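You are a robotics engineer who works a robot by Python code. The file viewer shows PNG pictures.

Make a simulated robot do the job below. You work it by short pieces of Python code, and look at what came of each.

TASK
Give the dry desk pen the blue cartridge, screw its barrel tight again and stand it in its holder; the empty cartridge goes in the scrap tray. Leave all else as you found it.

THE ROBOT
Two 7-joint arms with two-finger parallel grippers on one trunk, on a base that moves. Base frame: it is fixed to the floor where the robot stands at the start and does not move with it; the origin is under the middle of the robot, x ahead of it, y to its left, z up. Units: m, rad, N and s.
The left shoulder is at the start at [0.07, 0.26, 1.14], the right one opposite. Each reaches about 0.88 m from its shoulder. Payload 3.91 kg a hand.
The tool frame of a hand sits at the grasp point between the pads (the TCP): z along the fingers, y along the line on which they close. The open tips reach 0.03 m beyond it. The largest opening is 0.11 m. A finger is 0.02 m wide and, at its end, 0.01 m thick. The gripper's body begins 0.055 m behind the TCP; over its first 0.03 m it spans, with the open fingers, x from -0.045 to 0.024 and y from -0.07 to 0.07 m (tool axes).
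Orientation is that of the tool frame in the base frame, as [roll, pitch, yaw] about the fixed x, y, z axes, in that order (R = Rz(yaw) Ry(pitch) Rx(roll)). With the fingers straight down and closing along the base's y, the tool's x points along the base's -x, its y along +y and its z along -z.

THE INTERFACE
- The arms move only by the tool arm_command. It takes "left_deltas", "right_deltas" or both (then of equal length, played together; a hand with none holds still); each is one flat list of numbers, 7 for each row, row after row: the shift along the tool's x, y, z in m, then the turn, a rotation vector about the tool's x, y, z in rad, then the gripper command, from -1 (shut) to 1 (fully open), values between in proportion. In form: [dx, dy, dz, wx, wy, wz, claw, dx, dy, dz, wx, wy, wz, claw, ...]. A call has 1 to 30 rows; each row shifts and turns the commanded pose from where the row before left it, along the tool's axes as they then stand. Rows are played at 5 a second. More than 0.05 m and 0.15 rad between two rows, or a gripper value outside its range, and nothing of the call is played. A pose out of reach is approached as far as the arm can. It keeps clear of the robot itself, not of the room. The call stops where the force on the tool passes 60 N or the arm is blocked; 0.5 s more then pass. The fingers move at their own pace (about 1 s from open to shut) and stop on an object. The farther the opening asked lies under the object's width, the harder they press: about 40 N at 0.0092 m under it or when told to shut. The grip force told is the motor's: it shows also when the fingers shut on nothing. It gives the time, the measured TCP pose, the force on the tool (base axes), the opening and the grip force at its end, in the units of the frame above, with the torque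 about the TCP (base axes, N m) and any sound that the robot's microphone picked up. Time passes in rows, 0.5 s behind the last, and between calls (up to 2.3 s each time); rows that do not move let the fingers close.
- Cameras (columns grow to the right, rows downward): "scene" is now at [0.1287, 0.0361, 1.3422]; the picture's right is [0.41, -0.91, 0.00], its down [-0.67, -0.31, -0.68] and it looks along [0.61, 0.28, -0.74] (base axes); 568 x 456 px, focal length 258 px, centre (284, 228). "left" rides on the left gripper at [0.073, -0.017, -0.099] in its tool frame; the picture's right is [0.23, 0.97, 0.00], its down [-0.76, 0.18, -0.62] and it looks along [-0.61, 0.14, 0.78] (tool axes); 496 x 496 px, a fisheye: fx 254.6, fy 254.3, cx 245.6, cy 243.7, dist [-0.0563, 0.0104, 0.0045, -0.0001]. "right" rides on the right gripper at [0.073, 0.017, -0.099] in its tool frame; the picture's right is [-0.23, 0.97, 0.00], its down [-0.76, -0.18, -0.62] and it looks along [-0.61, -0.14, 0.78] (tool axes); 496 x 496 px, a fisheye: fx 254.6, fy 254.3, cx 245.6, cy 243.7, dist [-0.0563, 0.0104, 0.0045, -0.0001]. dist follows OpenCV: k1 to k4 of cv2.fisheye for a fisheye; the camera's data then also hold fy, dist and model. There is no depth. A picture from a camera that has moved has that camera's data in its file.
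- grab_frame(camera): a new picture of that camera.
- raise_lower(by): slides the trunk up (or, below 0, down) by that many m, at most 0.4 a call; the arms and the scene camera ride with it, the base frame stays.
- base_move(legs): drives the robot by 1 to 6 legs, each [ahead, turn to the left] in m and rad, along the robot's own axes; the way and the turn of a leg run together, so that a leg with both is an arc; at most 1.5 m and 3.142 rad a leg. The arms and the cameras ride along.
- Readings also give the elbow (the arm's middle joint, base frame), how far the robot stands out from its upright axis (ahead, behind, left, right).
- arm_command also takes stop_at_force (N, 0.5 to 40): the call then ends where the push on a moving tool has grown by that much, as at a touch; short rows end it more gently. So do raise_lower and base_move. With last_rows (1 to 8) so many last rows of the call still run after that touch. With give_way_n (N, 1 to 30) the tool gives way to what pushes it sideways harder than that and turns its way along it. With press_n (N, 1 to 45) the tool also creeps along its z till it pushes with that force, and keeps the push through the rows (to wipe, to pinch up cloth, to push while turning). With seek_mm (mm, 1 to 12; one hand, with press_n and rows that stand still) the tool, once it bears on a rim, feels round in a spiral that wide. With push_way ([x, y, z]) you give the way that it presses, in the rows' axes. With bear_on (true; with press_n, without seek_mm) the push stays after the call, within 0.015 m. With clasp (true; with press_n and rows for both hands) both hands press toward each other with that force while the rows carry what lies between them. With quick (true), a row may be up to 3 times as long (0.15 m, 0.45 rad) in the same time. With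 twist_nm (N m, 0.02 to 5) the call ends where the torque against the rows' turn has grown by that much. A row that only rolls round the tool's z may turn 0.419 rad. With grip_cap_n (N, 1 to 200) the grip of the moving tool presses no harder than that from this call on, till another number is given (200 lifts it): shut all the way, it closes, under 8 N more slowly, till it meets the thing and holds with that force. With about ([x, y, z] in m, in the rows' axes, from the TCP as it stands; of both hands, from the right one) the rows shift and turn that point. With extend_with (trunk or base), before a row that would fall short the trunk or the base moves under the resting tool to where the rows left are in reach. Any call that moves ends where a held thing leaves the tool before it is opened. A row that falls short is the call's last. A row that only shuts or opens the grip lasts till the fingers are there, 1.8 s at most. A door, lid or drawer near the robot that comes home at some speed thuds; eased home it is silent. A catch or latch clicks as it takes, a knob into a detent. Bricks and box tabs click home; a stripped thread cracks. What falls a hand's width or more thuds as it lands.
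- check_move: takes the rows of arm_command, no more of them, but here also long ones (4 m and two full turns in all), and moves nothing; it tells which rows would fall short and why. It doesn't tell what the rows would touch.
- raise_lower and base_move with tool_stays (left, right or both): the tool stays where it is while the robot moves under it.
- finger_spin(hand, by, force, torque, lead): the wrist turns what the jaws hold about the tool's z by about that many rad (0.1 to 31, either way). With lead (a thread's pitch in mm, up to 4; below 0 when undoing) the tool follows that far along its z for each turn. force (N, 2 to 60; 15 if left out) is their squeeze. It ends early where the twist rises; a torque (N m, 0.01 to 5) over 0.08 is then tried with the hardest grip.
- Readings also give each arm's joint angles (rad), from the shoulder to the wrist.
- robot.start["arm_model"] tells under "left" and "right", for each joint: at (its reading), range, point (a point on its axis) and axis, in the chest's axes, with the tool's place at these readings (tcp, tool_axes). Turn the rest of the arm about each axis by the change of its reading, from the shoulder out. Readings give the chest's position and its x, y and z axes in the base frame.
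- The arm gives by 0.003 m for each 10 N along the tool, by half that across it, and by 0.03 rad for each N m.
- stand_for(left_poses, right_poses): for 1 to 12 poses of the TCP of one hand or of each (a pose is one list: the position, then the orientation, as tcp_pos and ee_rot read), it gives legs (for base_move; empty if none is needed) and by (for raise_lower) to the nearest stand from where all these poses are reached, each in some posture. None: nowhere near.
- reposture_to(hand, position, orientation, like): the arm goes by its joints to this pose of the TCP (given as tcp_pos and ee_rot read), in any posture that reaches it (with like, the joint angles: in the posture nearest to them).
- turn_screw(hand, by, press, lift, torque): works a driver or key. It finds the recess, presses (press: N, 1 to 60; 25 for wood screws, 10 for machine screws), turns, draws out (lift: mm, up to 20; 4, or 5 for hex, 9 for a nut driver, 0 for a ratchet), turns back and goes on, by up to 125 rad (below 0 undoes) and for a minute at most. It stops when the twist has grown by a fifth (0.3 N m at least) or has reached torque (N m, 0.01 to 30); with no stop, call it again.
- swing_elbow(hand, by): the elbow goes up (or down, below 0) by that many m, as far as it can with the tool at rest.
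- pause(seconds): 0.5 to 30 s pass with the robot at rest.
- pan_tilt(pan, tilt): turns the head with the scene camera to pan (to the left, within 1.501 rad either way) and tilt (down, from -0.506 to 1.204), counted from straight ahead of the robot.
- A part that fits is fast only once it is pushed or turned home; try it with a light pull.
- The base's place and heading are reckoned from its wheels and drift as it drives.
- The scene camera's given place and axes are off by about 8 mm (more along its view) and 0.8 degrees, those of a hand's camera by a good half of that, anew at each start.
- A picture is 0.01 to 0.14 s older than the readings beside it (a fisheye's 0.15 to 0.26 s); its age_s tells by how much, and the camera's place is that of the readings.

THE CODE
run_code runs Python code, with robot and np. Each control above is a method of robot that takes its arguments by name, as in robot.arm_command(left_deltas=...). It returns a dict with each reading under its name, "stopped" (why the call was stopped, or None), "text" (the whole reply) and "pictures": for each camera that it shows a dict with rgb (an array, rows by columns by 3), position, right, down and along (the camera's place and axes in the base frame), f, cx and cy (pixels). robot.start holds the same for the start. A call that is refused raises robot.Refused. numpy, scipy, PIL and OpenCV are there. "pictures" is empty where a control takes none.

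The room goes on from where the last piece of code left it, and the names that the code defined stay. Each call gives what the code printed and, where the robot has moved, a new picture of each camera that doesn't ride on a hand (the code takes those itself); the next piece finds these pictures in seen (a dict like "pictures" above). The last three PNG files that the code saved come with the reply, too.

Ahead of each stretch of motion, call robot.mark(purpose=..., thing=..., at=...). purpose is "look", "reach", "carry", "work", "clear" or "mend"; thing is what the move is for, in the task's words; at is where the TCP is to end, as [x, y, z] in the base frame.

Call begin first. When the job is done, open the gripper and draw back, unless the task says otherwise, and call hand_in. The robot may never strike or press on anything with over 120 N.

Request:
begin()

```text
The code runs in /workdir/runs/start0.
time: 0.0
left_tcp_pos: [0.4058, 0.4869, 1.0167]
left_ee_rot: [-3.141, -0.001, 3.141]
left_ft_force: [0.0, -0.2, 0.3]
left_torque: [0.03, 0.03, 0.02]
left_finger_gap: 0.1098
left_grip_force: 0.1
left_joint angles: [-0.365, 2.203, 0.295, 2.03, -1.166, 0.456, 2.335]
left_elbow: [0.18, 0.5592, 1.345]
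right_tcp_pos: [0.3166, 0.0148, 1.0516]
right_ee_rot: [3.14, -0.001, 3.141]
right_ft_force: [-0.3, 0.6, -0.6]
right_torque: [0.0, 0.0, 0.01]
right_finger_gap: 0.1101
right_grip_force: 0.1
right_joint angles: [2.044, -0.045, -1.356, 2.129, -1.459, 0.496, -2.459]
right_elbow: [0.4021, -0.2156, 1.3156]
trunk travel left (down, up): [-0.65, 0.29]
robot x, y, heading: [-0.003, -0.0025, -0.001]
stands out: [0.486, 0.284, 0.644, 0.323]
chest position: [-0.0006, 0.0003, 1.1403]
chest axes: [[1.0, 0.0, -0.0001], [0.0, 1.0, -0.0002], [0.0001, 0.0002, 1.0]]
head pan, tilt: [0.428, 0.829]
at 0 s; pictures: scene
```

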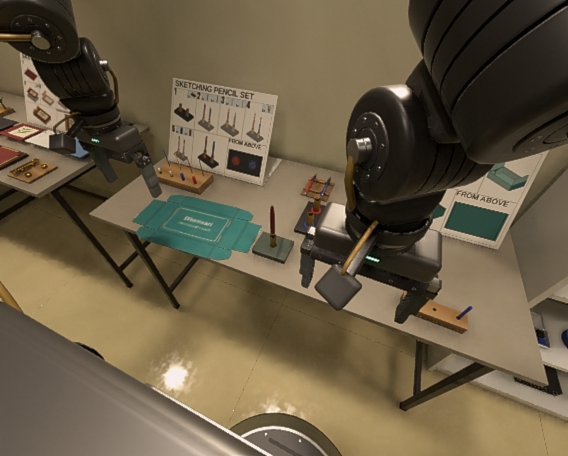

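```python
from PIL import Image
import json
def save(p,name,scale=2):
    im=Image.fromarray(p['rgb']); im=im.resize((im.width*scale,im.height*scale),Image.LANCZOS); im.save(name)
P={}
for c in ['scene','left','right']:
    r=robot.grab_frame(camera=c)
    p=r['pictures'][c]; P[c]=p
    save(p,c+'.png')
    print(c,{k:v for k,v in p.items() if k!='rgb'})
print(robot.start.keys())
print(robot.start['arm_model'])
```

```text
scene {'position': array([0.1287, 0.0361, 1.3422]), 'right': array([ 4.149e-01, -9.099e-01,  2.000e-04]), 'down': array([-0.671 , -0.3061, -0.6753]), 'along': array([ 0.6145,  0.2801, -0.7375]), 'f': 258.2, 'cx': 284.0, 'cy': 228.0, 'age_s': 0.045}
left {'position': array([0.331 , 0.4701, 1.1142]), 'right': array([-2.282e-01,  9.736e-01,  2.000e-04]), 'down': array([0.7614, 0.1784, 0.6232]), 'along': array([ 0.6067,  0.1424, -0.7821]), 'f': 254.6, 'cx': 245.6, 'cy': 243.7, 'fy': 254.3, 'dist': array([-0.0563,  0.0104,  0.0045, -0.0001]), 'model': 'fisheye', 'age_s': 0.226}
right {'position': array([0.2424, 0.0335, 1.1515]), 'right': array([ 0.2273,  0.9739, -0.0012]), 'down': array([ 0.7617, -0.1771,  0.6233]), 'along': array([ 0.6068, -0.1425, -0.782 ]), 'f': 254.6, 'cx': 245.6, 'cy': 243.7, 'fy': 254.3, 'dist': array([-0.0563,  0.0104,  0.0045, -0.0001]), 'model': 'fisheye', 'age_s': 0.163}
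dict_keys(['stopped', 'text', 'time', 'left_tcp_pos', 'left_ee_rot', 'left_ft_force', 'left_torque', 'left_finger_gap', 'left_grip_force', 'left_joint angles', 'left_elbow', 'right_tcp_pos', 'right_ee_rot', 'right_ft_force', 'right_torque', 'right_finger_gap', 'right_grip_force', 'right_joint angles', 'right_elbow', 'trunk travel left (down, up)', 'robot x, y, heading', 'stands out', 'chest position', 'chest axes', 'head pan, tilt', 'pictures', 'arm_model'])
{'left': {'at': [-0.36495, 2.20173, 0.29444, 2.02895, -1.16588, 0.45571, 2.33508], 'range': [[-1.15192, 2.96706], [-0.40143, 2.56563], [-2.56563, 2.56563], [0.03491, 2.51327], [-1.46608, 1.46608], [-2.00713, 2.00713], [-3.00197, 3.00197]], 'point': [[0.0698, 0.1875, 0.0001], [0.0698, 0.2599, 0.0001], [0.0937, 0.3515, 0.0627], [0.1798, 0.5601, 0.205], [0.3809, 0.4617, 0.1365], [0.4045, 0.4863, 0.0669], [0.4045, 0.4863, 0.0119]], 'axis': [[0.0, -1.0, -0.0002], [0.9342, 0.0001, -0.3567], [-0.2104, -0.8073, -0.5514], [-0.0046, 0.5648, -0.8252], [-0.6211, -0.6483, -0.4403], [-0.7221, 0.6918, 0.0], [-0.0002, -0.0002, 1.0]], 'slides': [False, False, False, False, False, False, False], 'tcp': [0.4046, 0.4864, -0.1231], 'tool_axes': [[-1.0, -0.0003, -0.0002], [-0.0003, 1.0, 0.0002], [0.0002, 0.0002, -1.0]]}, 'right': {'at': [2.04308, -0.0452, -1.35682, 2.12878, -1.45997, 0.4948, -2.45899], 'range': [[-1.15192, 2.96706], [-0.40143, 2.56563], [-2.56563, 2.56563], [0.03491, 2.51327], [-1.46608, 1.46608], [-2.00713, 2.00713], [-3.00197, 3.00197]], 'point': [[0.0698, -0.1881, 0.0], [0.0698, -0.2604, 0.0], [0.1708, -0.2553, 0.0516], [0.4022, -0.2131, 0.1773], [0.2874, -0.0092, 0.1695], [0.3159, 0.014, 0.1012], [0.3159, 0.014, 0.0462]], 'axis': [[0.0, -1.0, -0.0002], [0.455, 0.0002, -0.8905], [0.8896, 0.0451, 0.4546], [-0.4361, -0.2123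, 0.8745], [0.6827, 0.5551, 0.4752], [-0.6309, 0.7758, 0.0002], [0.0001, 0.0003, -1.0]], 'slides': [False, False, False, False, False, False, False], 'tcp': [0.316, 0.0141, -0.0888], 'tool_axes': [[-1.0, -0.0001, -0.0001], [-0.0001, 1.0, 0.0003], [0.0001, 0.0003, -1.0]]}}
at 0 s; pictures: scene.png, left.png, right.png
```

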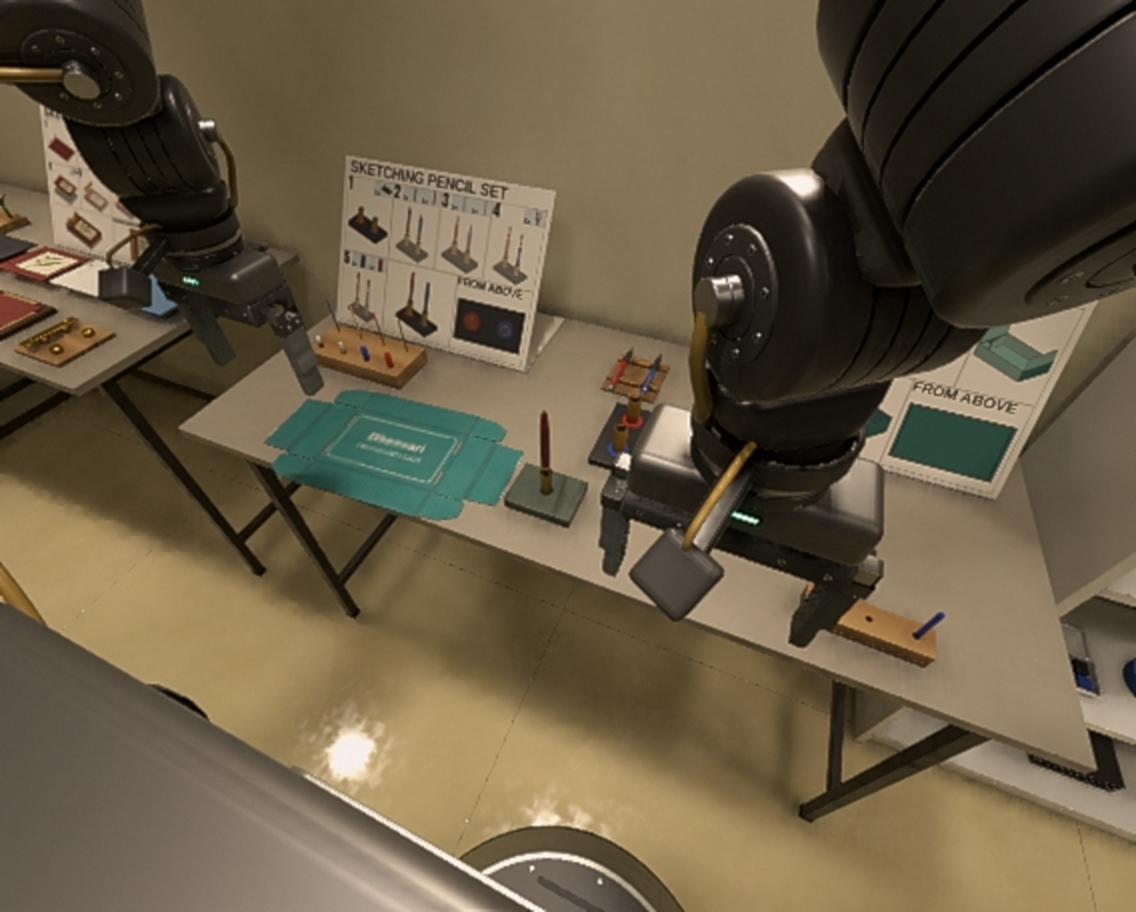

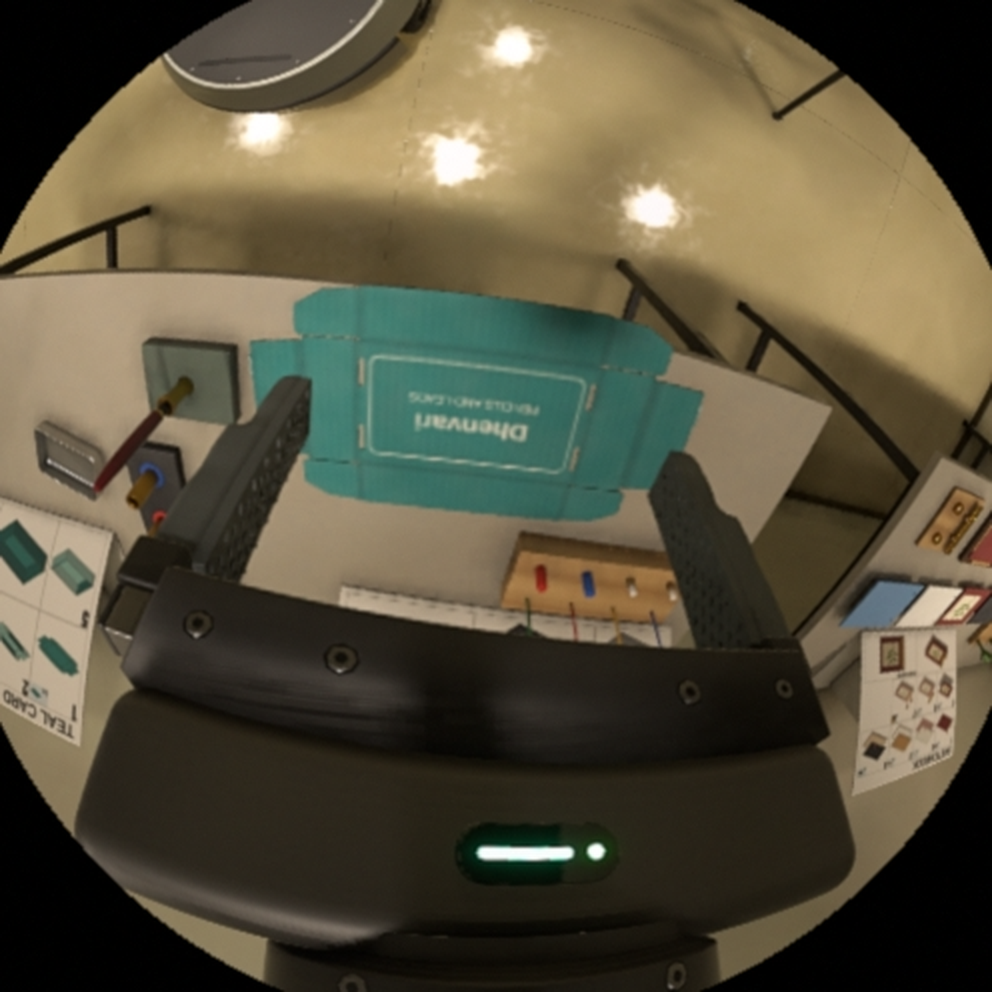

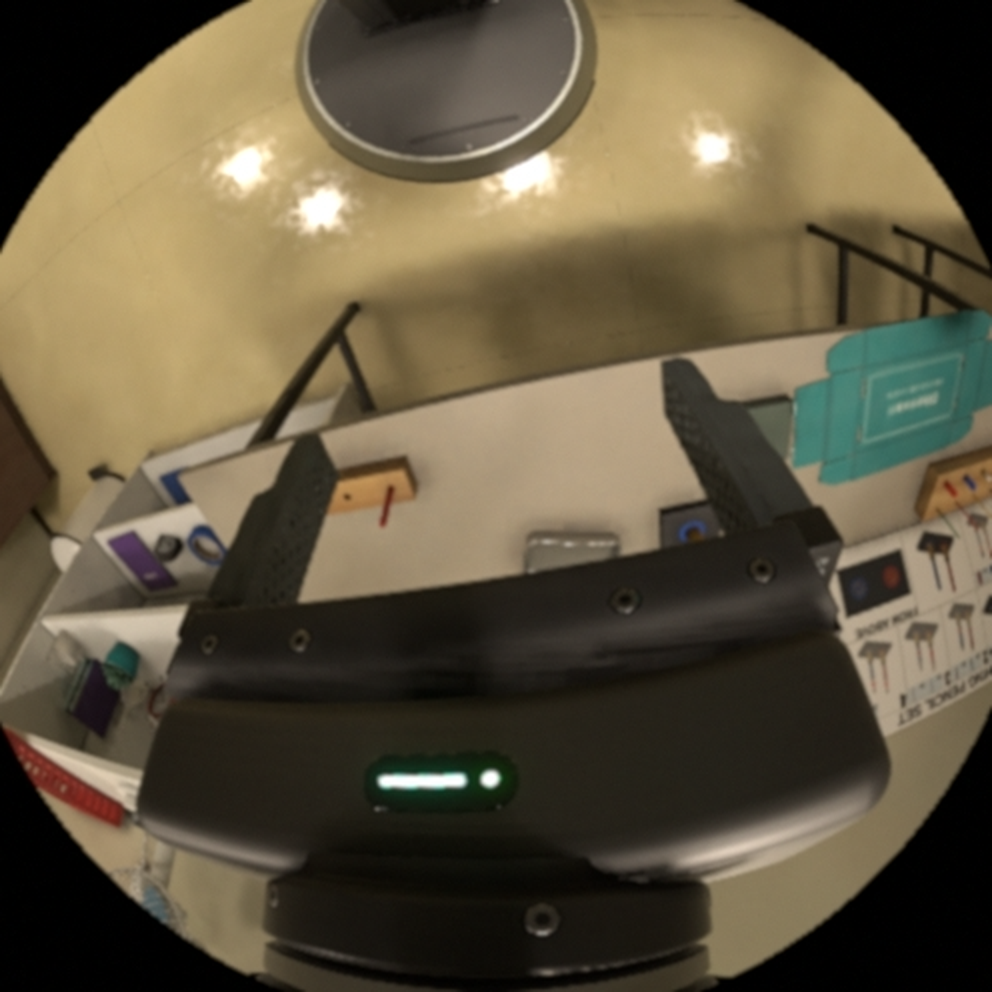

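```python
import cv2
from scipy.spatial.transform import Rotation as Rot
def crop(p,box,name,s=8):
    im=Image.fromarray(p['rgb']).crop(box); im=im.resize((im.width*s,im.height*s),Image.BICUBIC); im.save(name)
def ray(p,u,v):
    if p.get('model')=='fisheye':
        K=np.array([[p['f'],0,p['cx']],[0,p['fy'],p['cy']],[0,0,1]])
        x=(u-p['cx'])/p['f']; y=(v-p['cy'])/p['fy']; td=np.hypot(x,y); th=td; k=p['dist']
        for i in range(30):
            th=td/(1+k[0]*th**2+k[1]*th**4+k[2]*th**6+k[3]*th**8)
        d=np.array([x/td*np.sin(th),y/td*np.sin(th),np.cos(th)]) if td>1e-9 else np.array([0,0,1.])
    else:
        d=np.array([(u-p['cx'])/p['f'],(v-p['cy'])/p['f'],1.]); d/=np.linalg.norm(d)
    w=d[0]*np.array(p['right'])+d[1]*np.array(p['down'])+d[2]*np.array(p['along'])
    return np.array(p['position']),w/np.linalg.norm(w)
def proj(p,X):
    X=np.asarray(X,float)-p['position']; c=np.array([X@p['right'],X@p['down'],X@p['along']])
    if p.get('model')=='fisheye':
        r=np.hypot(c[0],c[1]); th=np.arctan2(r,c[2]); k=p['dist']
        td=th*(1+k[0]*th**2+k[1]*th**4+k[2]*th**6+k[3]*th**8)
        return np.array([p['cx']+p['f']*td*c[0]/r,p['cy']+p['fy']*td*c[1]/r])
    return np.array([p['cx']+p['f']*c[0]/c[2],p['cy']+p['f']*c[1]/c[2]])
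def tri(*obs):
    A=np.zeros((3,3));b=np.zeros(3);rs=[ray(*o) for o in obs]
    for o,d in rs:
        M=np.eye(3)-np.outer(d,d);A+=M;b+=M@o
    X=np.linalg.solve(A,b)
    return X.round(4),[round(float(np.linalg.norm(np.cross(X-o,d))),4) for o,d in rs]
def onz(p,u,v,z):
    o,d=ray(p,u,v); return (o+d*(z-o[2])/d[2]).round(4)
def stack(c,n=8):
    ps=[robot.grab_frame(camera=c)['pictures'][c] for i in range(n)]
    p=dict(ps[-1]); p['rgb']=np.mean([q['rgb'].astype(float) for q in ps],0).round().astype(np.uint8); return p
P={c:stack(c) for c in ['scene','left','right']}
crop(P['scene'],(240,160,350,280),'a.png',9)
crop(P['left'],(0,150,130,280),'b.png',8)
crop(P['scene'],(390,280,490,350),'c.png',10)
```

```text
at 0 s; pictures: a.png, b.png, c.png
```

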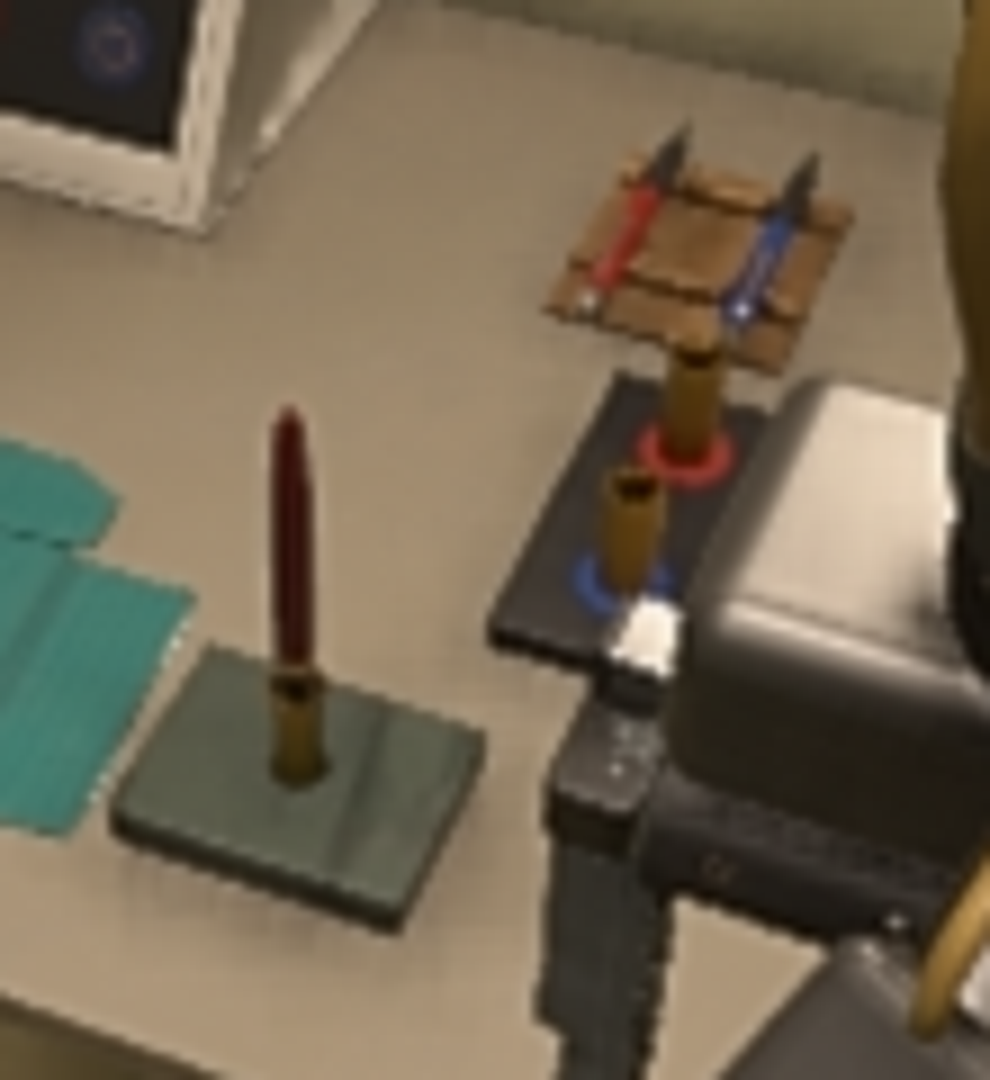

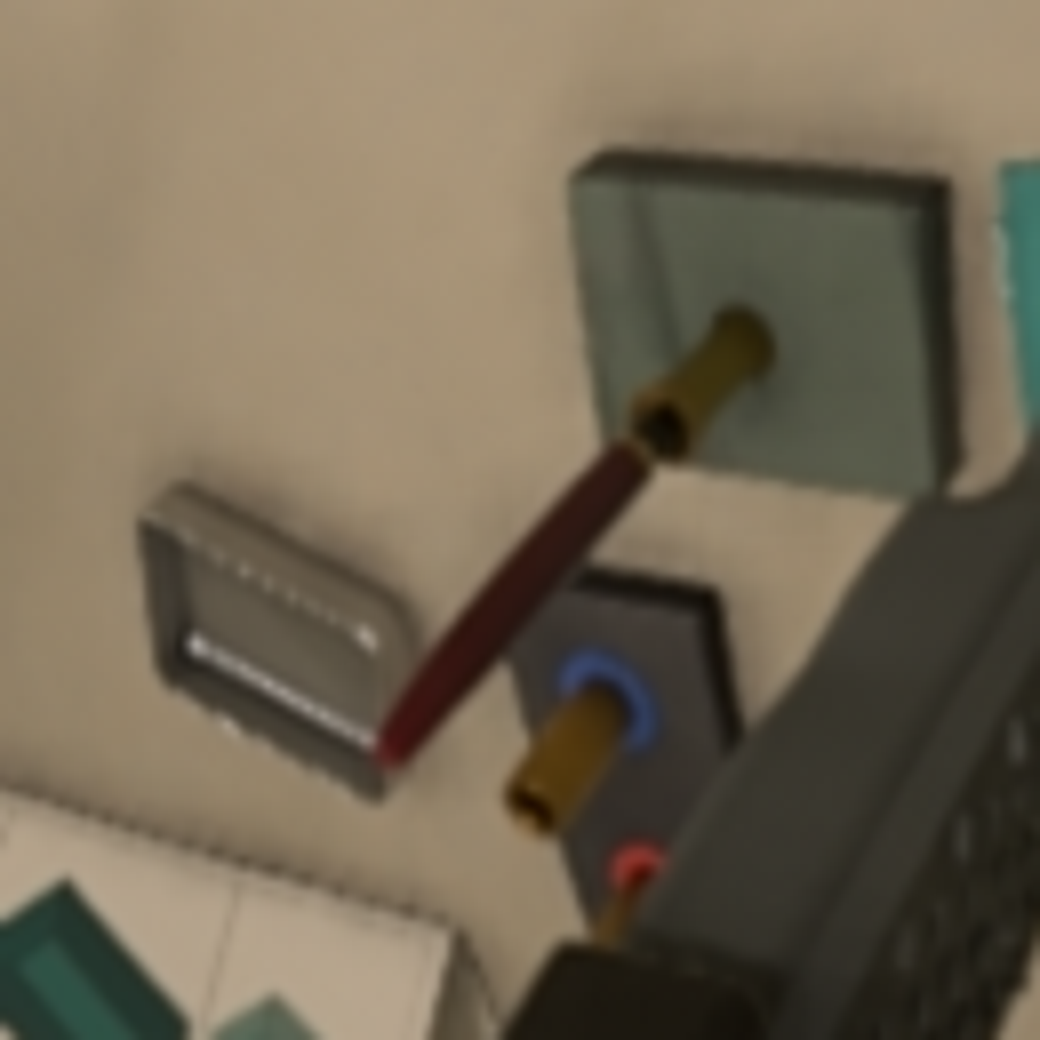

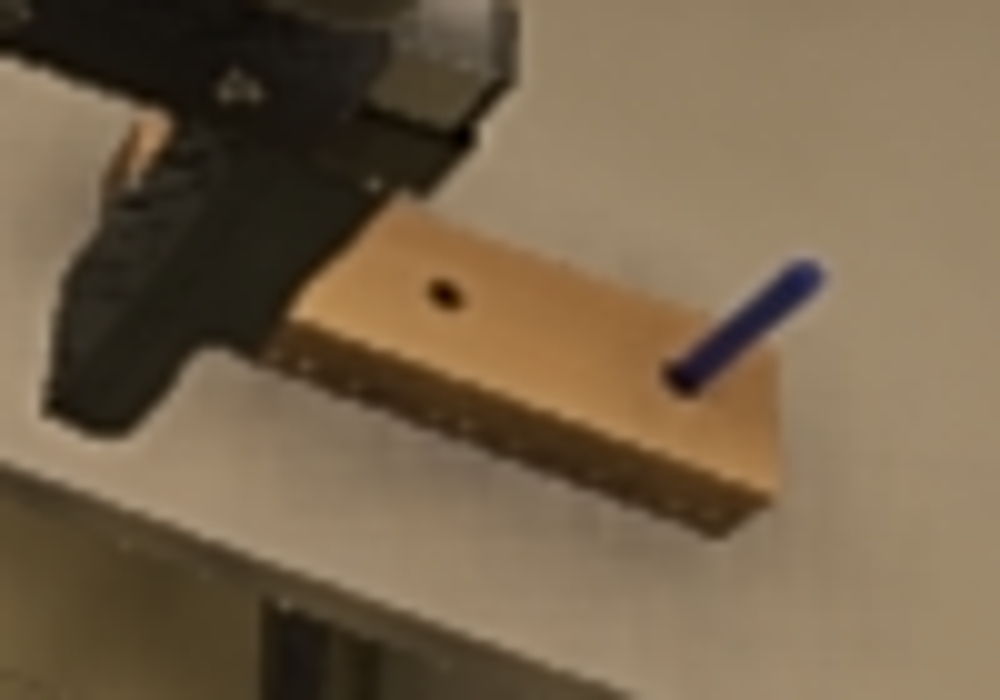

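```python
S,L,R=P['scene'],P['left'],P['right']
def sa(x,y): return (S,240+x/9,160+y/9)
def lb(x,y): return (L,x/8,150+y/8)
print('pen top',tri(sa(290,408),lb(385,762)))
print('ring',tri(sa(296,667),lb(640,450)))
print('socket top',tri(sa(297,688),lb(664,428)))
print('socket base',tri(sa(299,765),lb(742,338)))
print('base corner near right top',tri(sa(405,908),lb(572,180)))
print('base corner near left top',tri(sa(113,808),lb(920,207)))
print('base corner far left top',tri(sa(212,648),lb(935,497)))
print('base corner near left bottom',tri(sa(115,833),lb(948,180)))
print('base corner near right bot',tri(sa(400,935),lb(603,150)))
crop(R,(150,210,230,280),'a.png',12)
crop(R,(250,240,380,310),'b.png',8)
```

```text
pen top (array([0.5414, 0.2551, 0.918 ]), [0.0024, 0.0024])
ring (array([0.5391, 0.254 , 0.8189]), [0.0056, 0.0056])
socket top (array([0.5397, 0.2542, 0.8089]), [0.0059, 0.0059])
socket base (array([0.5384, 0.2538, 0.7731]), [0.0059, 0.0059])
base corner near right top (array([0.5086, 0.2031, 0.7648]), [0.0066, 0.0066])
base corner near left top (array([0.5022, 0.2998, 0.7702]), [0.007, 0.007])
base corner far left top (array([0.5706, 0.3017, 0.7735]), [0.006, 0.006])
base corner near left bottom (array([0.502 , 0.3002, 0.7573]), [0.007, 0.007])
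base corner near right bot (array([0.5068, 0.2038, 0.7523]), [0.0066, 0.0066])
at 0 s; pictures: a.png, b.png
```

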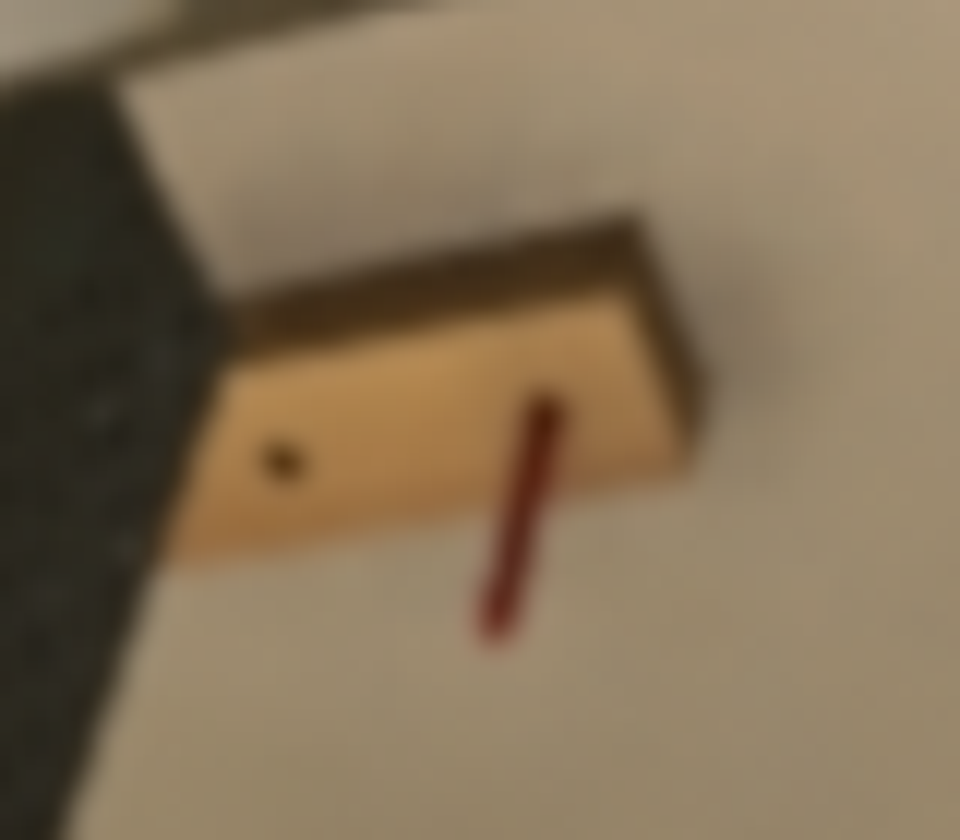

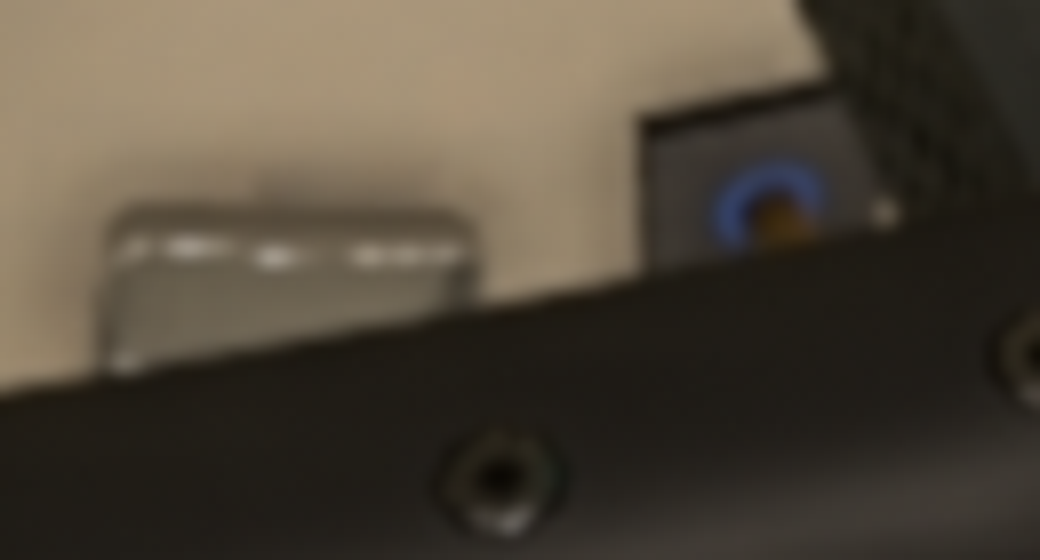

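```python
def sc(x,y): return (S,390+x/10,280+y/10)
def ra(x,y): return (R,150+x/12,210+y/12)
print('mid hole',tri(sc(446,294),ra(282,461)))
print('blue base',onz(*sc(683,378),0.775),'red base',onz(*ra(545,410),0.775), 'mid',onz(*ra(282,461),0.775),onz(*sc(446,294),0.775))
for z in (0.80,0.81,0.82,0.83): print(z,onz(*sc(808,272),z),onz(*ra(495,630),z))
for c in [(140,520),(395,600),(380,800),(165,680)]: print('tray',onz(*lb(*c),0.772))
print('tray R',onz(R,250+115/8,240+245/8,0.772),onz(R,250+470/8,240+255/8,0.772))
print('edge',onz(S,200,258,0.755),onz(S,400,327,0.755))
AM=robot.start['arm_model']
def fk(side,q,chest=np.array([0,0,1.14]),Rc=np.eye(3),allp=False):
    m=AM[side]; T=np.eye(4); pts=[]; axs=[]
    for i in range(7):
        a=np.array(m['axis'][i]);a=a/np.linalg.norm(a);p=np.array(m['point'][i])
        pts.append(T[:3,:3]@p+T[:3,3]); axs.append(T[:3,:3]@a)
        Ri=Rot.from_rotvec(a*(q[i]-m['at'][i])).as_matrix(); Ti=np.eye(4);Ti[:3,:3]=Ri;Ti[:3,3]=p-Ri@p
        T=T@Ti
    pos=Rc@(T[:3,:3]@np.array(m['tcp'])+T[:3,3])+chest; Rt=Rc@T[:3,:3]@np.array(m['tool_axes']).T
    if allp: return pos,Rt,[Rc@p+chest for p in pts],[Rc@a for a in axs]
    return pos,Rt
def ik(side,pos,Rt,q0,chest=np.array([0,0,1.14]),Rc=np.eye(3),it=200):
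    q=np.array(q0,float); rg=np.array(AM[side]['range'])
    for k in range(it):
        p,Rr,pts,axs=fk(side,q,chest,Rc,True)
        e=np.r_[pos-p,0.3*Rot.from_matrix(Rt@Rr.T).as_rotvec()]
        if np.linalg.norm(e)<1e-4: break
        J=np.array([np.r_[np.cross(a,p-o),0.3*a] for a,o in zip(axs,pts)]).T
        dq=J.T@np.linalg.solve(J@J.T+1e-3*np.eye(6),e); dq*=min(1,0.2/np.abs(dq).max())
        q=np.clip(q+dq,rg[:,0]+0.02,rg[:,1]-0.02)
    return q,np.linalg.norm(e)
def Rdown(az):  # tool x azimuth (deg), fingers down
    a=np.radians(az); x=np.array([np.cos(a),np.sin(a),0]); z=np.array([0,0,-1.]); return np.c_[x,np.cross(z,x),z]
def Rside(az):  # fingers level toward azimuth, camera on top
    a=np.radians(az); z=np.array([np.cos(a),np.sin(a),0]); x=np.array([0,0,1.]); return np.c_[x,np.cross(z,x),z]
def pose(p,Rm): return [float(v) for v in p]+[float(v) for v in Rot.from_matrix(Rm).as_euler('xyz')]
for az in (180,225,270):
  r=robot.stand_for(right_poses=[pose([0.54,0.254,0.88],Rdown(az)),pose([0.54,0.254,0.99],Rdown(az)),pose([0.53,-0.28,0.83],Rdown(az)),pose([0.68,0.07,0.82],Rdown(az)),pose([0.47,0.1,0.95],Rdown(az))],left_poses=[pose([0.47,0.1,0.86],Rside(-45))])
  print(az,r['text'])
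```

```text
mid hole (array([ 0.4917, -0.1596,  0.8066]), [0.0005, 0.0005])
blue base [ 0.5145 -0.2209  0.775 ] red base [ 0.5138 -0.1294  0.775 ] mid [ 0.5138 -0.1772  0.775 ] [ 0.5137 -0.1711  0.775 ]
0.8 [ 0.5356 -0.2349  0.8   ] [ 0.5365 -0.1426  0.8   ]
0.81 [ 0.5281 -0.2299  0.81  ] [ 0.5281 -0.1375  0.81  ]
0.82 [ 0.5206 -0.2249  0.82  ] [ 0.5198 -0.1325  0.82  ]
0.83 [ 0.5131 -0.2199  0.83  ] [ 0.5114 -0.1275  0.83  ]
tray [0.6336 0.0048 0.772 ]
tray [0.6418 0.1169 0.772 ]
tray [0.721  0.0837 0.772 ]
tray [ 0.6954 -0.0095  0.772 ]
tray R [ 0.6162 -0.0137  0.772 ] [0.6436 0.0794 0.772 ]
edge [0.4177 0.4251 0.755 ] [ 0.4491 -0.1089  0.755 ]
solution.py:74: UserWarning: Gimbal lock detected. Setting third angle to zero since it is not possible to uniquely determine all angles.
180 legs: [[0.0, 0.785], [0.1061, 0.0], [0.0, -0.524]]
by: 0.0
225 legs: [[0.0, 0.785], [0.1061, 0.0], [0.0, -0.524]]
by: -0.1
270 legs: [[0.0, 0.785], [0.1061, 0.0], [0.0, -0.524]]
by: 0.0
at 0 s; pictures: scene
```

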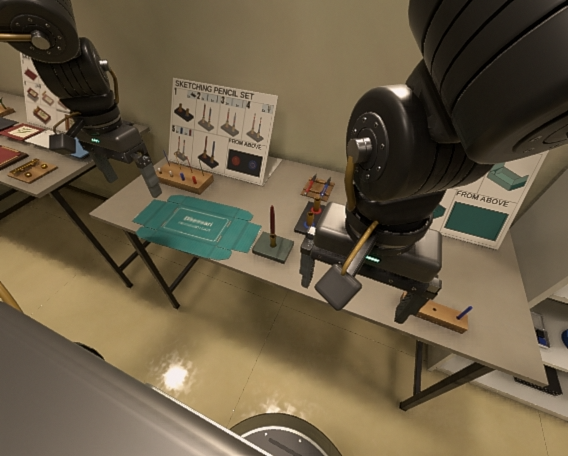

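```python
import warnings; warnings.filterwarnings('ignore')
rng=np.random.default_rng(0)
def best(side,pos,Rt,chest,Rc,n=25):
    rg=np.array(AM[side]['range']); out=[]
    for i in range(n):
        q0=rng.uniform(rg[:,0],rg[:,1]); q,e=ik(side,np.array(pos),Rt,q0,chest,Rc,80)
        if e<1e-3:
            mg=np.minimum(q-rg[:,0],rg[:,1]-q)
            out.append((mg.min(),q,fk(side,q,chest,Rc,True)[2][3]))
    out.sort(key=lambda t:-t[0]); return out
def stand(a,t,dz=0):
    if abs(t)<1e-6: x,y=a,0
    else: x,y=a/t*np.sin(t),a/t*(1-np.cos(t))
    return np.array([x,y,1.14+dz]),Rot.from_euler('z',t).as_matrix()
np.set_printoptions(precision=3,suppress=True,linewidth=170)
for st in [(0.12,0.25,0),(0.12,0.3,-0.08)]:
    ch,Rc=stand(*st); print('stand',st,ch)
    for nm,p in [('pen',[0.54,0.254,0.89]),('penup',[0.54,0.254,0.99]),('W',[0.48,0.1,0.95]),('rack',[0.515,-0.22,0.84]),('tray',[0.67,0.05,0.83])]:
        o=best('right',p,Rdown(210),ch,Rc,12)
        for t in o[:2]: print(nm,round(t[0],2),t[1],t[2])
    for az in (-30,-60,-80):
        o=best('left',[0.48,0.1,0.86],Rside(az),ch,Rc,20)
        for t in o[:3]: print('L',az,round(t[0],2),t[1],t[2])
```

```text
stand (0.12, 0.25, 0) [0.119 0.015 1.14 ]
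penup 0.02 [ 2.077 -0.358 -1.905  1.293 -1.193  0.593  2.982] [0.508 0.011 1.298]
tray 0.1 [ 1.598  0.214 -1.785  1.507 -1.365  0.04   2.591] [ 0.628 -0.176  1.144]
tray 0.08 [ 1.581  0.217 -1.754  1.5   -1.391  0.023  2.582] [ 0.628 -0.177  1.138]
L -60 0.37 [ 1.082  0.591 -2.196  2.148  0.709 -0.088 -2.385] [0.348 0.538 0.97 ]
L -60 0.36 [ 0.104  0.423 -0.589  2.15  -0.634 -0.083 -2.565] [0.148 0.435 0.793]
L -60 0.36 [ 0.972  0.644 -2.014  2.151  0.555 -0.078 -2.405] [0.32  0.546 0.949]
L -80 0.53 [ 0.398  0.515 -0.782  1.976 -0.744  0.261 -2.467] [0.228 0.484 0.835]
L -80 0.52 [ 1.119  0.633 -2.005  1.992  0.31   0.304 -2.213] [0.347 0.549 0.988]
L -80 0.52 [ 1.117  0.634 -2.001  1.992  0.307  0.304 -2.214] [0.347 0.549 0.988]
stand (0.12, 0.3, -0.08) [0.118 0.018 1.06 ]
pen 0.02 [ 1.892 -0.269 -1.696  1.31  -1.446  0.354  2.929] [0.548 0.015 1.169]
pen 0.02 [ 1.963 -0.274 -1.805  1.351 -1.316  0.442  2.982] [0.54  0.013 1.19 ]
penup 0.02 [ 2.444 -0.341 -2.233  1.427 -0.622  0.928 -2.982] [0.446 0.003 1.315]
penup 0.02 [ 2.444 -0.341 -2.233  1.427 -0.622  0.928 -2.982] [0.446 0.003 1.315]
W 0.17 [ 2.332  0.065 -1.895  2.13  -0.927  0.505 -2.829] [ 0.529 -0.122  1.315]
W 0.17 [ 2.323  0.067 -1.884  2.13  -0.943  0.503 -2.831] [ 0.532 -0.123  1.312]
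tray 0.02 [ 1.748  0.304 -1.738  1.637 -1.446  0.161  2.676] [ 0.636 -0.183  1.12 ]
tray 0.02 [ 1.748  0.304 -1.738  1.637 -1.446  0.161  2.676] [ 0.636 -0.183  1.12 ]
L -30 0.06 [-0.267 -0.283 -0.176  2.451 -0.929 -0.669 -2.861] [0.078 0.161 0.703]
L -30 0.02 [-0.278 -0.381 -0.069  2.456 -1.089 -0.654 -2.838] [0.087 0.131 0.714]
L -60 0.21 [ 0.181  0.177 -0.323  2.303 -1.064 -0.247 -2.296] [0.183 0.37  0.697]
L -60 0.21 [ 1.057  0.639 -1.84   2.303  0.362 -0.245 -2.287] [0.312 0.561 0.895]
L -60 0.21 [ 1.256  0.564 -2.151  2.303  0.63  -0.246 -2.286] [0.353 0.552 0.941]
L -80 0.39 [ 1.335  0.591 -2.049  2.123  0.335  0.199 -2.06 ] [0.356 0.56  0.969]
L -80 0.39 [ 0.919  0.644 -1.398  2.124 -0.206  0.204 -2.142] [0.295 0.557 0.87 ]
L -80 0.39 [ 0.996  0.651 -1.518  2.125 -0.109  0.205 -2.127] [0.305 0.562 0.888]
at 0 s; pictures: none, as the robot has not moved
```

```python
from scipy.optimize import minimize
_pre={s:dict(a=[np.array(a)/np.linalg.norm(a) for a in AM[s]['axis']],p=[np.array(p) for p in AM[s]['point']],at=np.array(AM[s]['at']),tcp=np.array(AM[s]['tcp']),Rt=np.array(AM[s]['tool_axes']).T,rg=np.array(AM[s]['range'])) for s in AM}
for s in _pre:
    _pre[s]['K']=[np.array([[0,-a[2],a[1]],[a[2],0,-a[0]],[-a[1],a[0],0]]) for a in _pre[s]['a']]
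    _pre[s]['K2']=[K@K for K in _pre[s]['K']]
def fkc(side,q):
    m=_pre[side];Rr=np.eye(3);t=np.zeros(3);pts=np.zeros((7,3));axs=np.zeros((7,3))
    for i in range(7):
        pts[i]=Rr@m['p'][i]+t;axs[i]=Rr@m['a'][i];d=q[i]-m['at'][i]
        Ri=np.eye(3)+np.sin(d)*m['K'][i]+(1-np.cos(d))*m['K2'][i]
        t=t+Rr@(m['p'][i]-Ri@m['p'][i]);Rr=Rr@Ri
    return Rr@m['tcp']+t,Rr@m['Rt'],pts,axs
def ik2(side,pos,Rt,q0,ch,Rc,it=60,null=True):
    pos=Rc.T@(np.array(pos)-ch);Rt=Rc.T@Rt;rg=_pre[side]['rg'];q=np.array(q0,float)
    for k in range(it):
        p,Rr,pts,axs=fkc(side,q)
        e=np.r_[pos-p,0.3*cv2.Rodrigues(Rt@Rr.T)[0].ravel()]
        J=np.r_[np.cross(axs,p-pts).T,0.3*axs.T]
        Ji=J.T@np.linalg.inv(J@J.T+2e-4*np.eye(6));dq=Ji@e
        if null and k<it-8:
            g=np.exp(-4*(q-rg[:,0]))-np.exp(-4*(rg[:,1]-q)); dq+=(np.eye(7)-Ji@J)@g*0.3
        dq*=min(1,0.3/max(1e-9,np.abs(dq).max()));q=np.clip(q+dq,rg[:,0]+0.01,rg[:,1]-0.01)
    mg=np.minimum(q-rg[:,0],rg[:,1]-q)
    return q,np.linalg.norm(e),mg.min(),Rc@pts[3]+ch
for top,sgn in (('left',-1),('right',1)):
  side='right' if top=='left' else 'left'
  for a,t,dz in [(0.0,0.3,0),(0.0,0.5,0),(0.06,0.35,0),(0.06,0.5,0),(0.12,0.2,0),(0.12,0.35,0),(0.12,0.35,0.06),(0.12,0.35,-0.06)]:
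    ch,Rc=stand(a,sgn*t,dz); s=f'{top} {a} {t} {dz}: '
    for nm,p in [('pen',[0.54,0.254,0.89]),('penup',[0.54,0.254,0.98]),('W',[0.50,0.05,0.96]),('rack',[0.515,-0.22,0.84]),('rackup',[0.515,-0.22,0.92]),('tray',[0.66,0.05,0.85])]:
        q,e,mg,el=ik2(top,p,Rdown(sgn*30),[1.7,0.3,1.7*(-sgn),1.7,1.0*(-sgn),0.3,0],ch,Rc)
        s+=f'{nm} {mg:.2f}'+('!' if e>2e-3 else '')+' '
    print(s)
print(AM['left']['range'])
```

```text
left 0.0 0.3 0: pen 0.22 penup 0.20 W 0.01! rack 0.01! rackup 0.01! tray 0.02 
left 0.0 0.5 0: pen 0.29 penup 0.28 W 0.01! rack 0.01! rackup 0.01! tray 0.16 
left 0.06 0.35 0: pen 0.18 penup 0.17 W 0.01! rack 0.01! rackup 0.01! tray 0.01! 
left 0.06 0.5 0: pen 0.10 penup 0.08 W 0.01! rack 0.01! rackup 0.01! tray 0.11 
left 0.12 0.2 0: pen 0.09 penup 0.07 W 0.01! rack 0.01! rackup 0.01! tray 0.01! 
left 0.12 0.35 0: pen 0.01! penup 0.01! W 0.01! rack 0.01! rackup 0.01! tray 0.01! 
left 0.12 0.35 0.06: pen 0.05 penup 0.01! W 0.01! rack 0.01! rackup 0.01! tray 0.01! 
left 0.12 0.35 -0.06: pen 0.01! penup 0.02 W 0.01! rack 0.01! rackup 0.01! tray 0.01! 
right 0.0 0.3 0: pen 0.01! penup 0.01! W 0.43 rack 0.29 rackup 0.23 tray 0.35 
right 0.0 0.5 0: pen 0.33 penup 0.31 W 0.39 rack 0.16 rackup 0.05 tray 0.35 
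right 0.06 0.35 0: pen 0.14 penup 0.14 W 0.38 rack 0.13 rackup 0.05 tray 0.38 
right 0.06 0.5 0: pen 0.36 penup 0.36 W 0.22 rack 0.02 rackup 0.01! tray 0.36 
right 0.12 0.2 0: pen 0.01! penup 0.01! W 0.36 rack 0.03 rackup 0.01! tray 0.41 
right 0.12 0.35 0: pen 0.16 penup 0.17 W 0.19 rack 0.01! rackup 0.01! tray 0.40 
right 0.12 0.35 0.06: pen 0.15 penup 0.16 W 0.21 rack 0.03 rackup 0.01! tray 0.40 
right 0.12 0.35 -0.06: pen 0.17 penup 0.17 W 0.22 rack 0.01! rackup 0.01! tray 0.40 
[[-1.15192, 2.96706], [-0.40143, 2.56563], [-2.56563, 2.56563], [0.03491, 2.51327], [-1.46608, 1.46608], [-2.00713, 2.00713], [-3.00197, 3.00197]]
at 0 s; pictures: none, as the robot has not moved
```

```python
for top,sgn in (('left',-1),('right',1)):
  side='right' if top=='left' else 'left'
  for a,t,dz in [(0.0,0.3,0),(0.0,0.4,0),(0.0,0.5,0),(0.0,0.5,0.08),(0.0,0.6,0),(0.03,0.45,0),(0.06,0.35,0),(0.06,0.5,0)]:
    ch,Rc=stand(a,sgn*t,dz); s=f'{top} {a} {t} {dz}: '
    for nm,p in [('pen',[0.54,0.254,0.89]),('penup',[0.54,0.254,0.98]),('W',[0.50,0.10,0.96]),('rack',[0.515,-0.22,0.84]),('rackup',[0.515,-0.22,0.90]),('tray',[0.66,0.05,0.85])]:
        q,e,mg,el=ik2(top,p,Rdown(sgn*30),[1.7,0.3,-1.7,1.7,-1.0,0.3,0],ch,Rc)
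        s+=f'{nm} {mg:.2f}'+('!' if e>2e-3 else '')+' '
    print(s)
ch,Rc=stand(0,0.5)
for nm,p in [('pen',[0.54,0.254,0.89]),('penup',[0.54,0.254,0.98]),('W',[0.50,0.10,0.96]),('rack',[0.515,-0.22,0.84]),('rackup',[0.515,-0.22,0.90]),('tray',[0.66,0.05,0.85])]:
    print(nm,ik2('right',p,Rdown(60),[1.7,0.3,-1.7,1.7,-1.0,0.3,0],ch,Rc))
for W in ([0.48,0.1,0.86],[0.45,0.15,0.86]):
  for az in (10,-10,-30,-50):
    print(W,az,ik2('left',W,Rside(az),[0.5,0.5,-1,2,-0.3,0,-2.3],ch,Rc))
```

```text
left 0.0 0.3 0: pen 0.22 penup 0.15 W 0.35 rack 0.12 rackup 0.13 tray 0.35 
left 0.0 0.4 0: pen 0.14 penup 0.05 W 0.25 rack 0.28 rackup 0.28 tray 0.34 
left 0.0 0.5 0: pen 0.02 penup 0.01! W 0.15 rack 0.40 rackup 0.40 tray 0.32 
left 0.0 0.5 0.08: pen 0.18 penup 0.01 W 0.18 rack 0.39 rackup 0.39 tray 0.37 
left 0.0 0.6 0: pen 0.01! penup 0.01! W 0.06 rack 0.40 rackup 0.40 tray 0.29 
left 0.03 0.45 0: pen 0.05 penup 0.01! W 0.09 rack 0.36 rackup 0.37 tray 0.33 
left 0.06 0.35 0: pen 0.15 penup 0.07 W 0.07 rack 0.23 rackup 0.24 tray 0.36 
left 0.06 0.5 0: pen 0.01! penup 0.01! W 0.01! rack 0.42 rackup 0.43 tray 0.31 
right 0.0 0.3 0: pen 0.01! penup 0.01! W 0.43 rack 0.29 rackup 0.25 tray 0.35 
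right 0.0 0.4 0: pen 0.16 penup 0.14 W 0.43 rack 0.23 rackup 0.18 tray 0.35 
right 0.0 0.5 0: pen 0.33 penup 0.31 W 0.41 rack 0.16 rackup 0.07 tray 0.35 
right 0.0 0.5 0.08: pen 0.32 penup 0.33 W 0.41 rack 0.30 rackup 0.19 tray 0.38 
right 0.0 0.6 0: pen 0.38 penup 0.37 W 0.38 rack 0.04 rackup 0.01! tray 0.33 
right 0.03 0.45 0: pen 0.27 penup 0.27 W 0.43 rack 0.16 rackup 0.10 tray 0.36 
right 0.06 0.35 0: pen 0.14 penup 0.14 W 0.46 rack 0.13 rackup 0.06 tray 0.38 
right 0.06 0.5 0: pen 0.36 penup 0.36 W 0.36 rack 0.02 rackup 0.01! tray 0.36 
pen (array([ 1.857, -0.075, -2.154,  1.206, -1.093,  0.475, -0.806]), np.float64(1.4488835837920476e-16), np.float64(0.32679653409408793), array([0.48 , 0.027, 1.23 ]))
penup (array([ 2.048, -0.09 , -2.195,  1.222, -1.092,  0.667, -0.795]), np.float64(2.0253964504621835e-16), np.float64(0.31190366730780106), array([0.457, 0.02 , 1.296]))
W (array([ 2.12 ,  0.321, -2.112,  1.946, -1.059,  0.359, -0.542]), np.float64(0.0), np.float64(0.40752705158608293), array([ 0.514, -0.123,  1.318]))
rack (array([ 1.915,  1.27 , -2.16 ,  2.28 , -1.308, -0.09 , -1.149]), np.float64(5.551115123125783e-17), np.float64(0.15758331480895116), array([ 0.474, -0.441,  1.17 ]))
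rackup (array([ 2.2  ,  1.262, -2.25 ,  2.339, -1.394,  0.08 , -1.097]), np.float64(6.206335383118183e-17), np.float64(0.07187217964517068), array([ 0.463, -0.446,  1.206]))
tray (array([ 1.798,  0.439, -2.16 ,  1.396, -1.119,  0.285, -1.157]), np.float64(5.551115123125783e-17), np.float64(0.34676679588756576), array([ 0.558, -0.149,  1.203]))
[0.48, 0.1, 0.86] 10 (array([ 0.601, -0.163, -1.769,  1.586,  1.456, -0.623, -2.992]), np.float64(0.038072645993768216), np.float64(0.009999999999999787), array([0.158, 0.278, 0.832]))
[0.48, 0.1, 0.86] -10 (array([ 0.713,  0.075, -1.763,  1.775,  1.023, -0.596, -2.784]), np.float64(6.231111271582837e-16), np.float64(0.21797198704398602), array([0.152, 0.377, 0.849]))
[0.48, 0.1, 0.86] -30 (array([ 0.736,  0.246, -1.559,  1.804,  0.409, -0.346, -2.475]), np.float64(2.7755575615628914e-16), np.float64(0.5269362123894328), array([0.128, 0.437, 0.863]))
[0.48, 0.1, 0.86] -50 (array([ 0.79 ,  0.291, -1.399,  1.688, -0.03 ,  0.032, -2.317]), np.float64(1.942890293094024e-16), np.float64(0.6846302083301228), array([0.133, 0.46 , 0.883]))
[0.45, 0.15, 0.86] 10 (array([ 0.566, -0.012, -1.731,  1.794,  1.456, -0.572, -2.992]), np.float64(0.06311198155053552), np.float64(0.009999999999999787), array([0.126, 0.325, 0.817]))
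[0.45, 0.15, 0.86] -10 (array([ 0.664,  0.234, -1.706,  1.927,  0.976, -0.55 , -2.824]), np.float64(1.3597399555105182e-16), np.float64(0.17747978825613275), array([0.109, 0.422, 0.842]))
[0.45, 0.15, 0.86] -30 (array([ 0.644,  0.393, -1.425,  1.921,  0.296, -0.297, -2.503]), np.float64(4.3709524189038457e-16), np.float64(0.4990710723640377), array([0.074, 0.47 , 0.854]))
[0.45, 0.15, 0.86] -50 (array([ 0.734,  0.429, -1.312,  1.787, -0.101,  0.078, -2.33 ]), np.float64(2.3714374201337736e-16), np.float64(0.6719300958544698), array([0.089, 0.493, 0.881]))
at 0 s; pictures: none, as the robot has not moved
```

```python
robot.mark(purpose='reach',thing='desk pen',at=[0.27,0.165,1.05])
r=robot.base_move(legs=[[0.0,0.5]]); print(r['text'])
robot.mark(purpose='look',thing='desk pen',at=[0.27,0.165,1.05])
r=robot.pan_tilt(pan=-0.25,tilt=0.9); ST=r
P1={c:stack(c,4) for c in ['scene','left','right']}
save(P1['left'],'a.png');save(P1['right'],'b.png');save(P1['scene'],'c.png')
```

```text
time: 2.0
left_tcp_pos: [0.1278, 0.6202, 1.0164]
left_ee_rot: [3.14, 0.001, -2.648]
left_ft_force: [0.1, -0.4, -0.6]
left_torque: [-0.04, 0.02, 0.03]
left_finger_gap: 0.1098
left_grip_force: 0.1
left_joint angles: [-0.367, 2.203, 0.295, 2.028, -1.164, 0.456, 2.335]
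left_elbow: [-0.1054, 0.5789, 1.3444]
right_tcp_pos: [0.2722, 0.1619, 1.0503]
right_ee_rot: [3.141, 0.001, -2.649]
right_ft_force: [-0.5, -0.3, -0.2]
right_torque: [0.01, 0.0, 0.03]
right_finger_gap: 0.1101
right_grip_force: 0.0
right_joint angles: [2.042, -0.045, -1.356, 2.129, -1.459, 0.494, -2.457]
right_elbow: [0.4558, 0.0047, 1.3169]
trunk travel left (down, up): [-0.65, 0.29]
robot x, y, heading: [0.0004, 0.0046, 0.493]
stands out: [0.486, 0.284, 0.643, 0.323]
chest position: [-0.0001, -0.0001, 1.1403]
chest axes: [[0.8804, 0.4742, -0.0005], [-0.4742, 0.8804, 0.0004], [0.0007, -0.0001, 1.0]]
head pan, tilt: [0.428, 0.829]
at 3 s; pictures: scene, a.png, b.png, c.png
```

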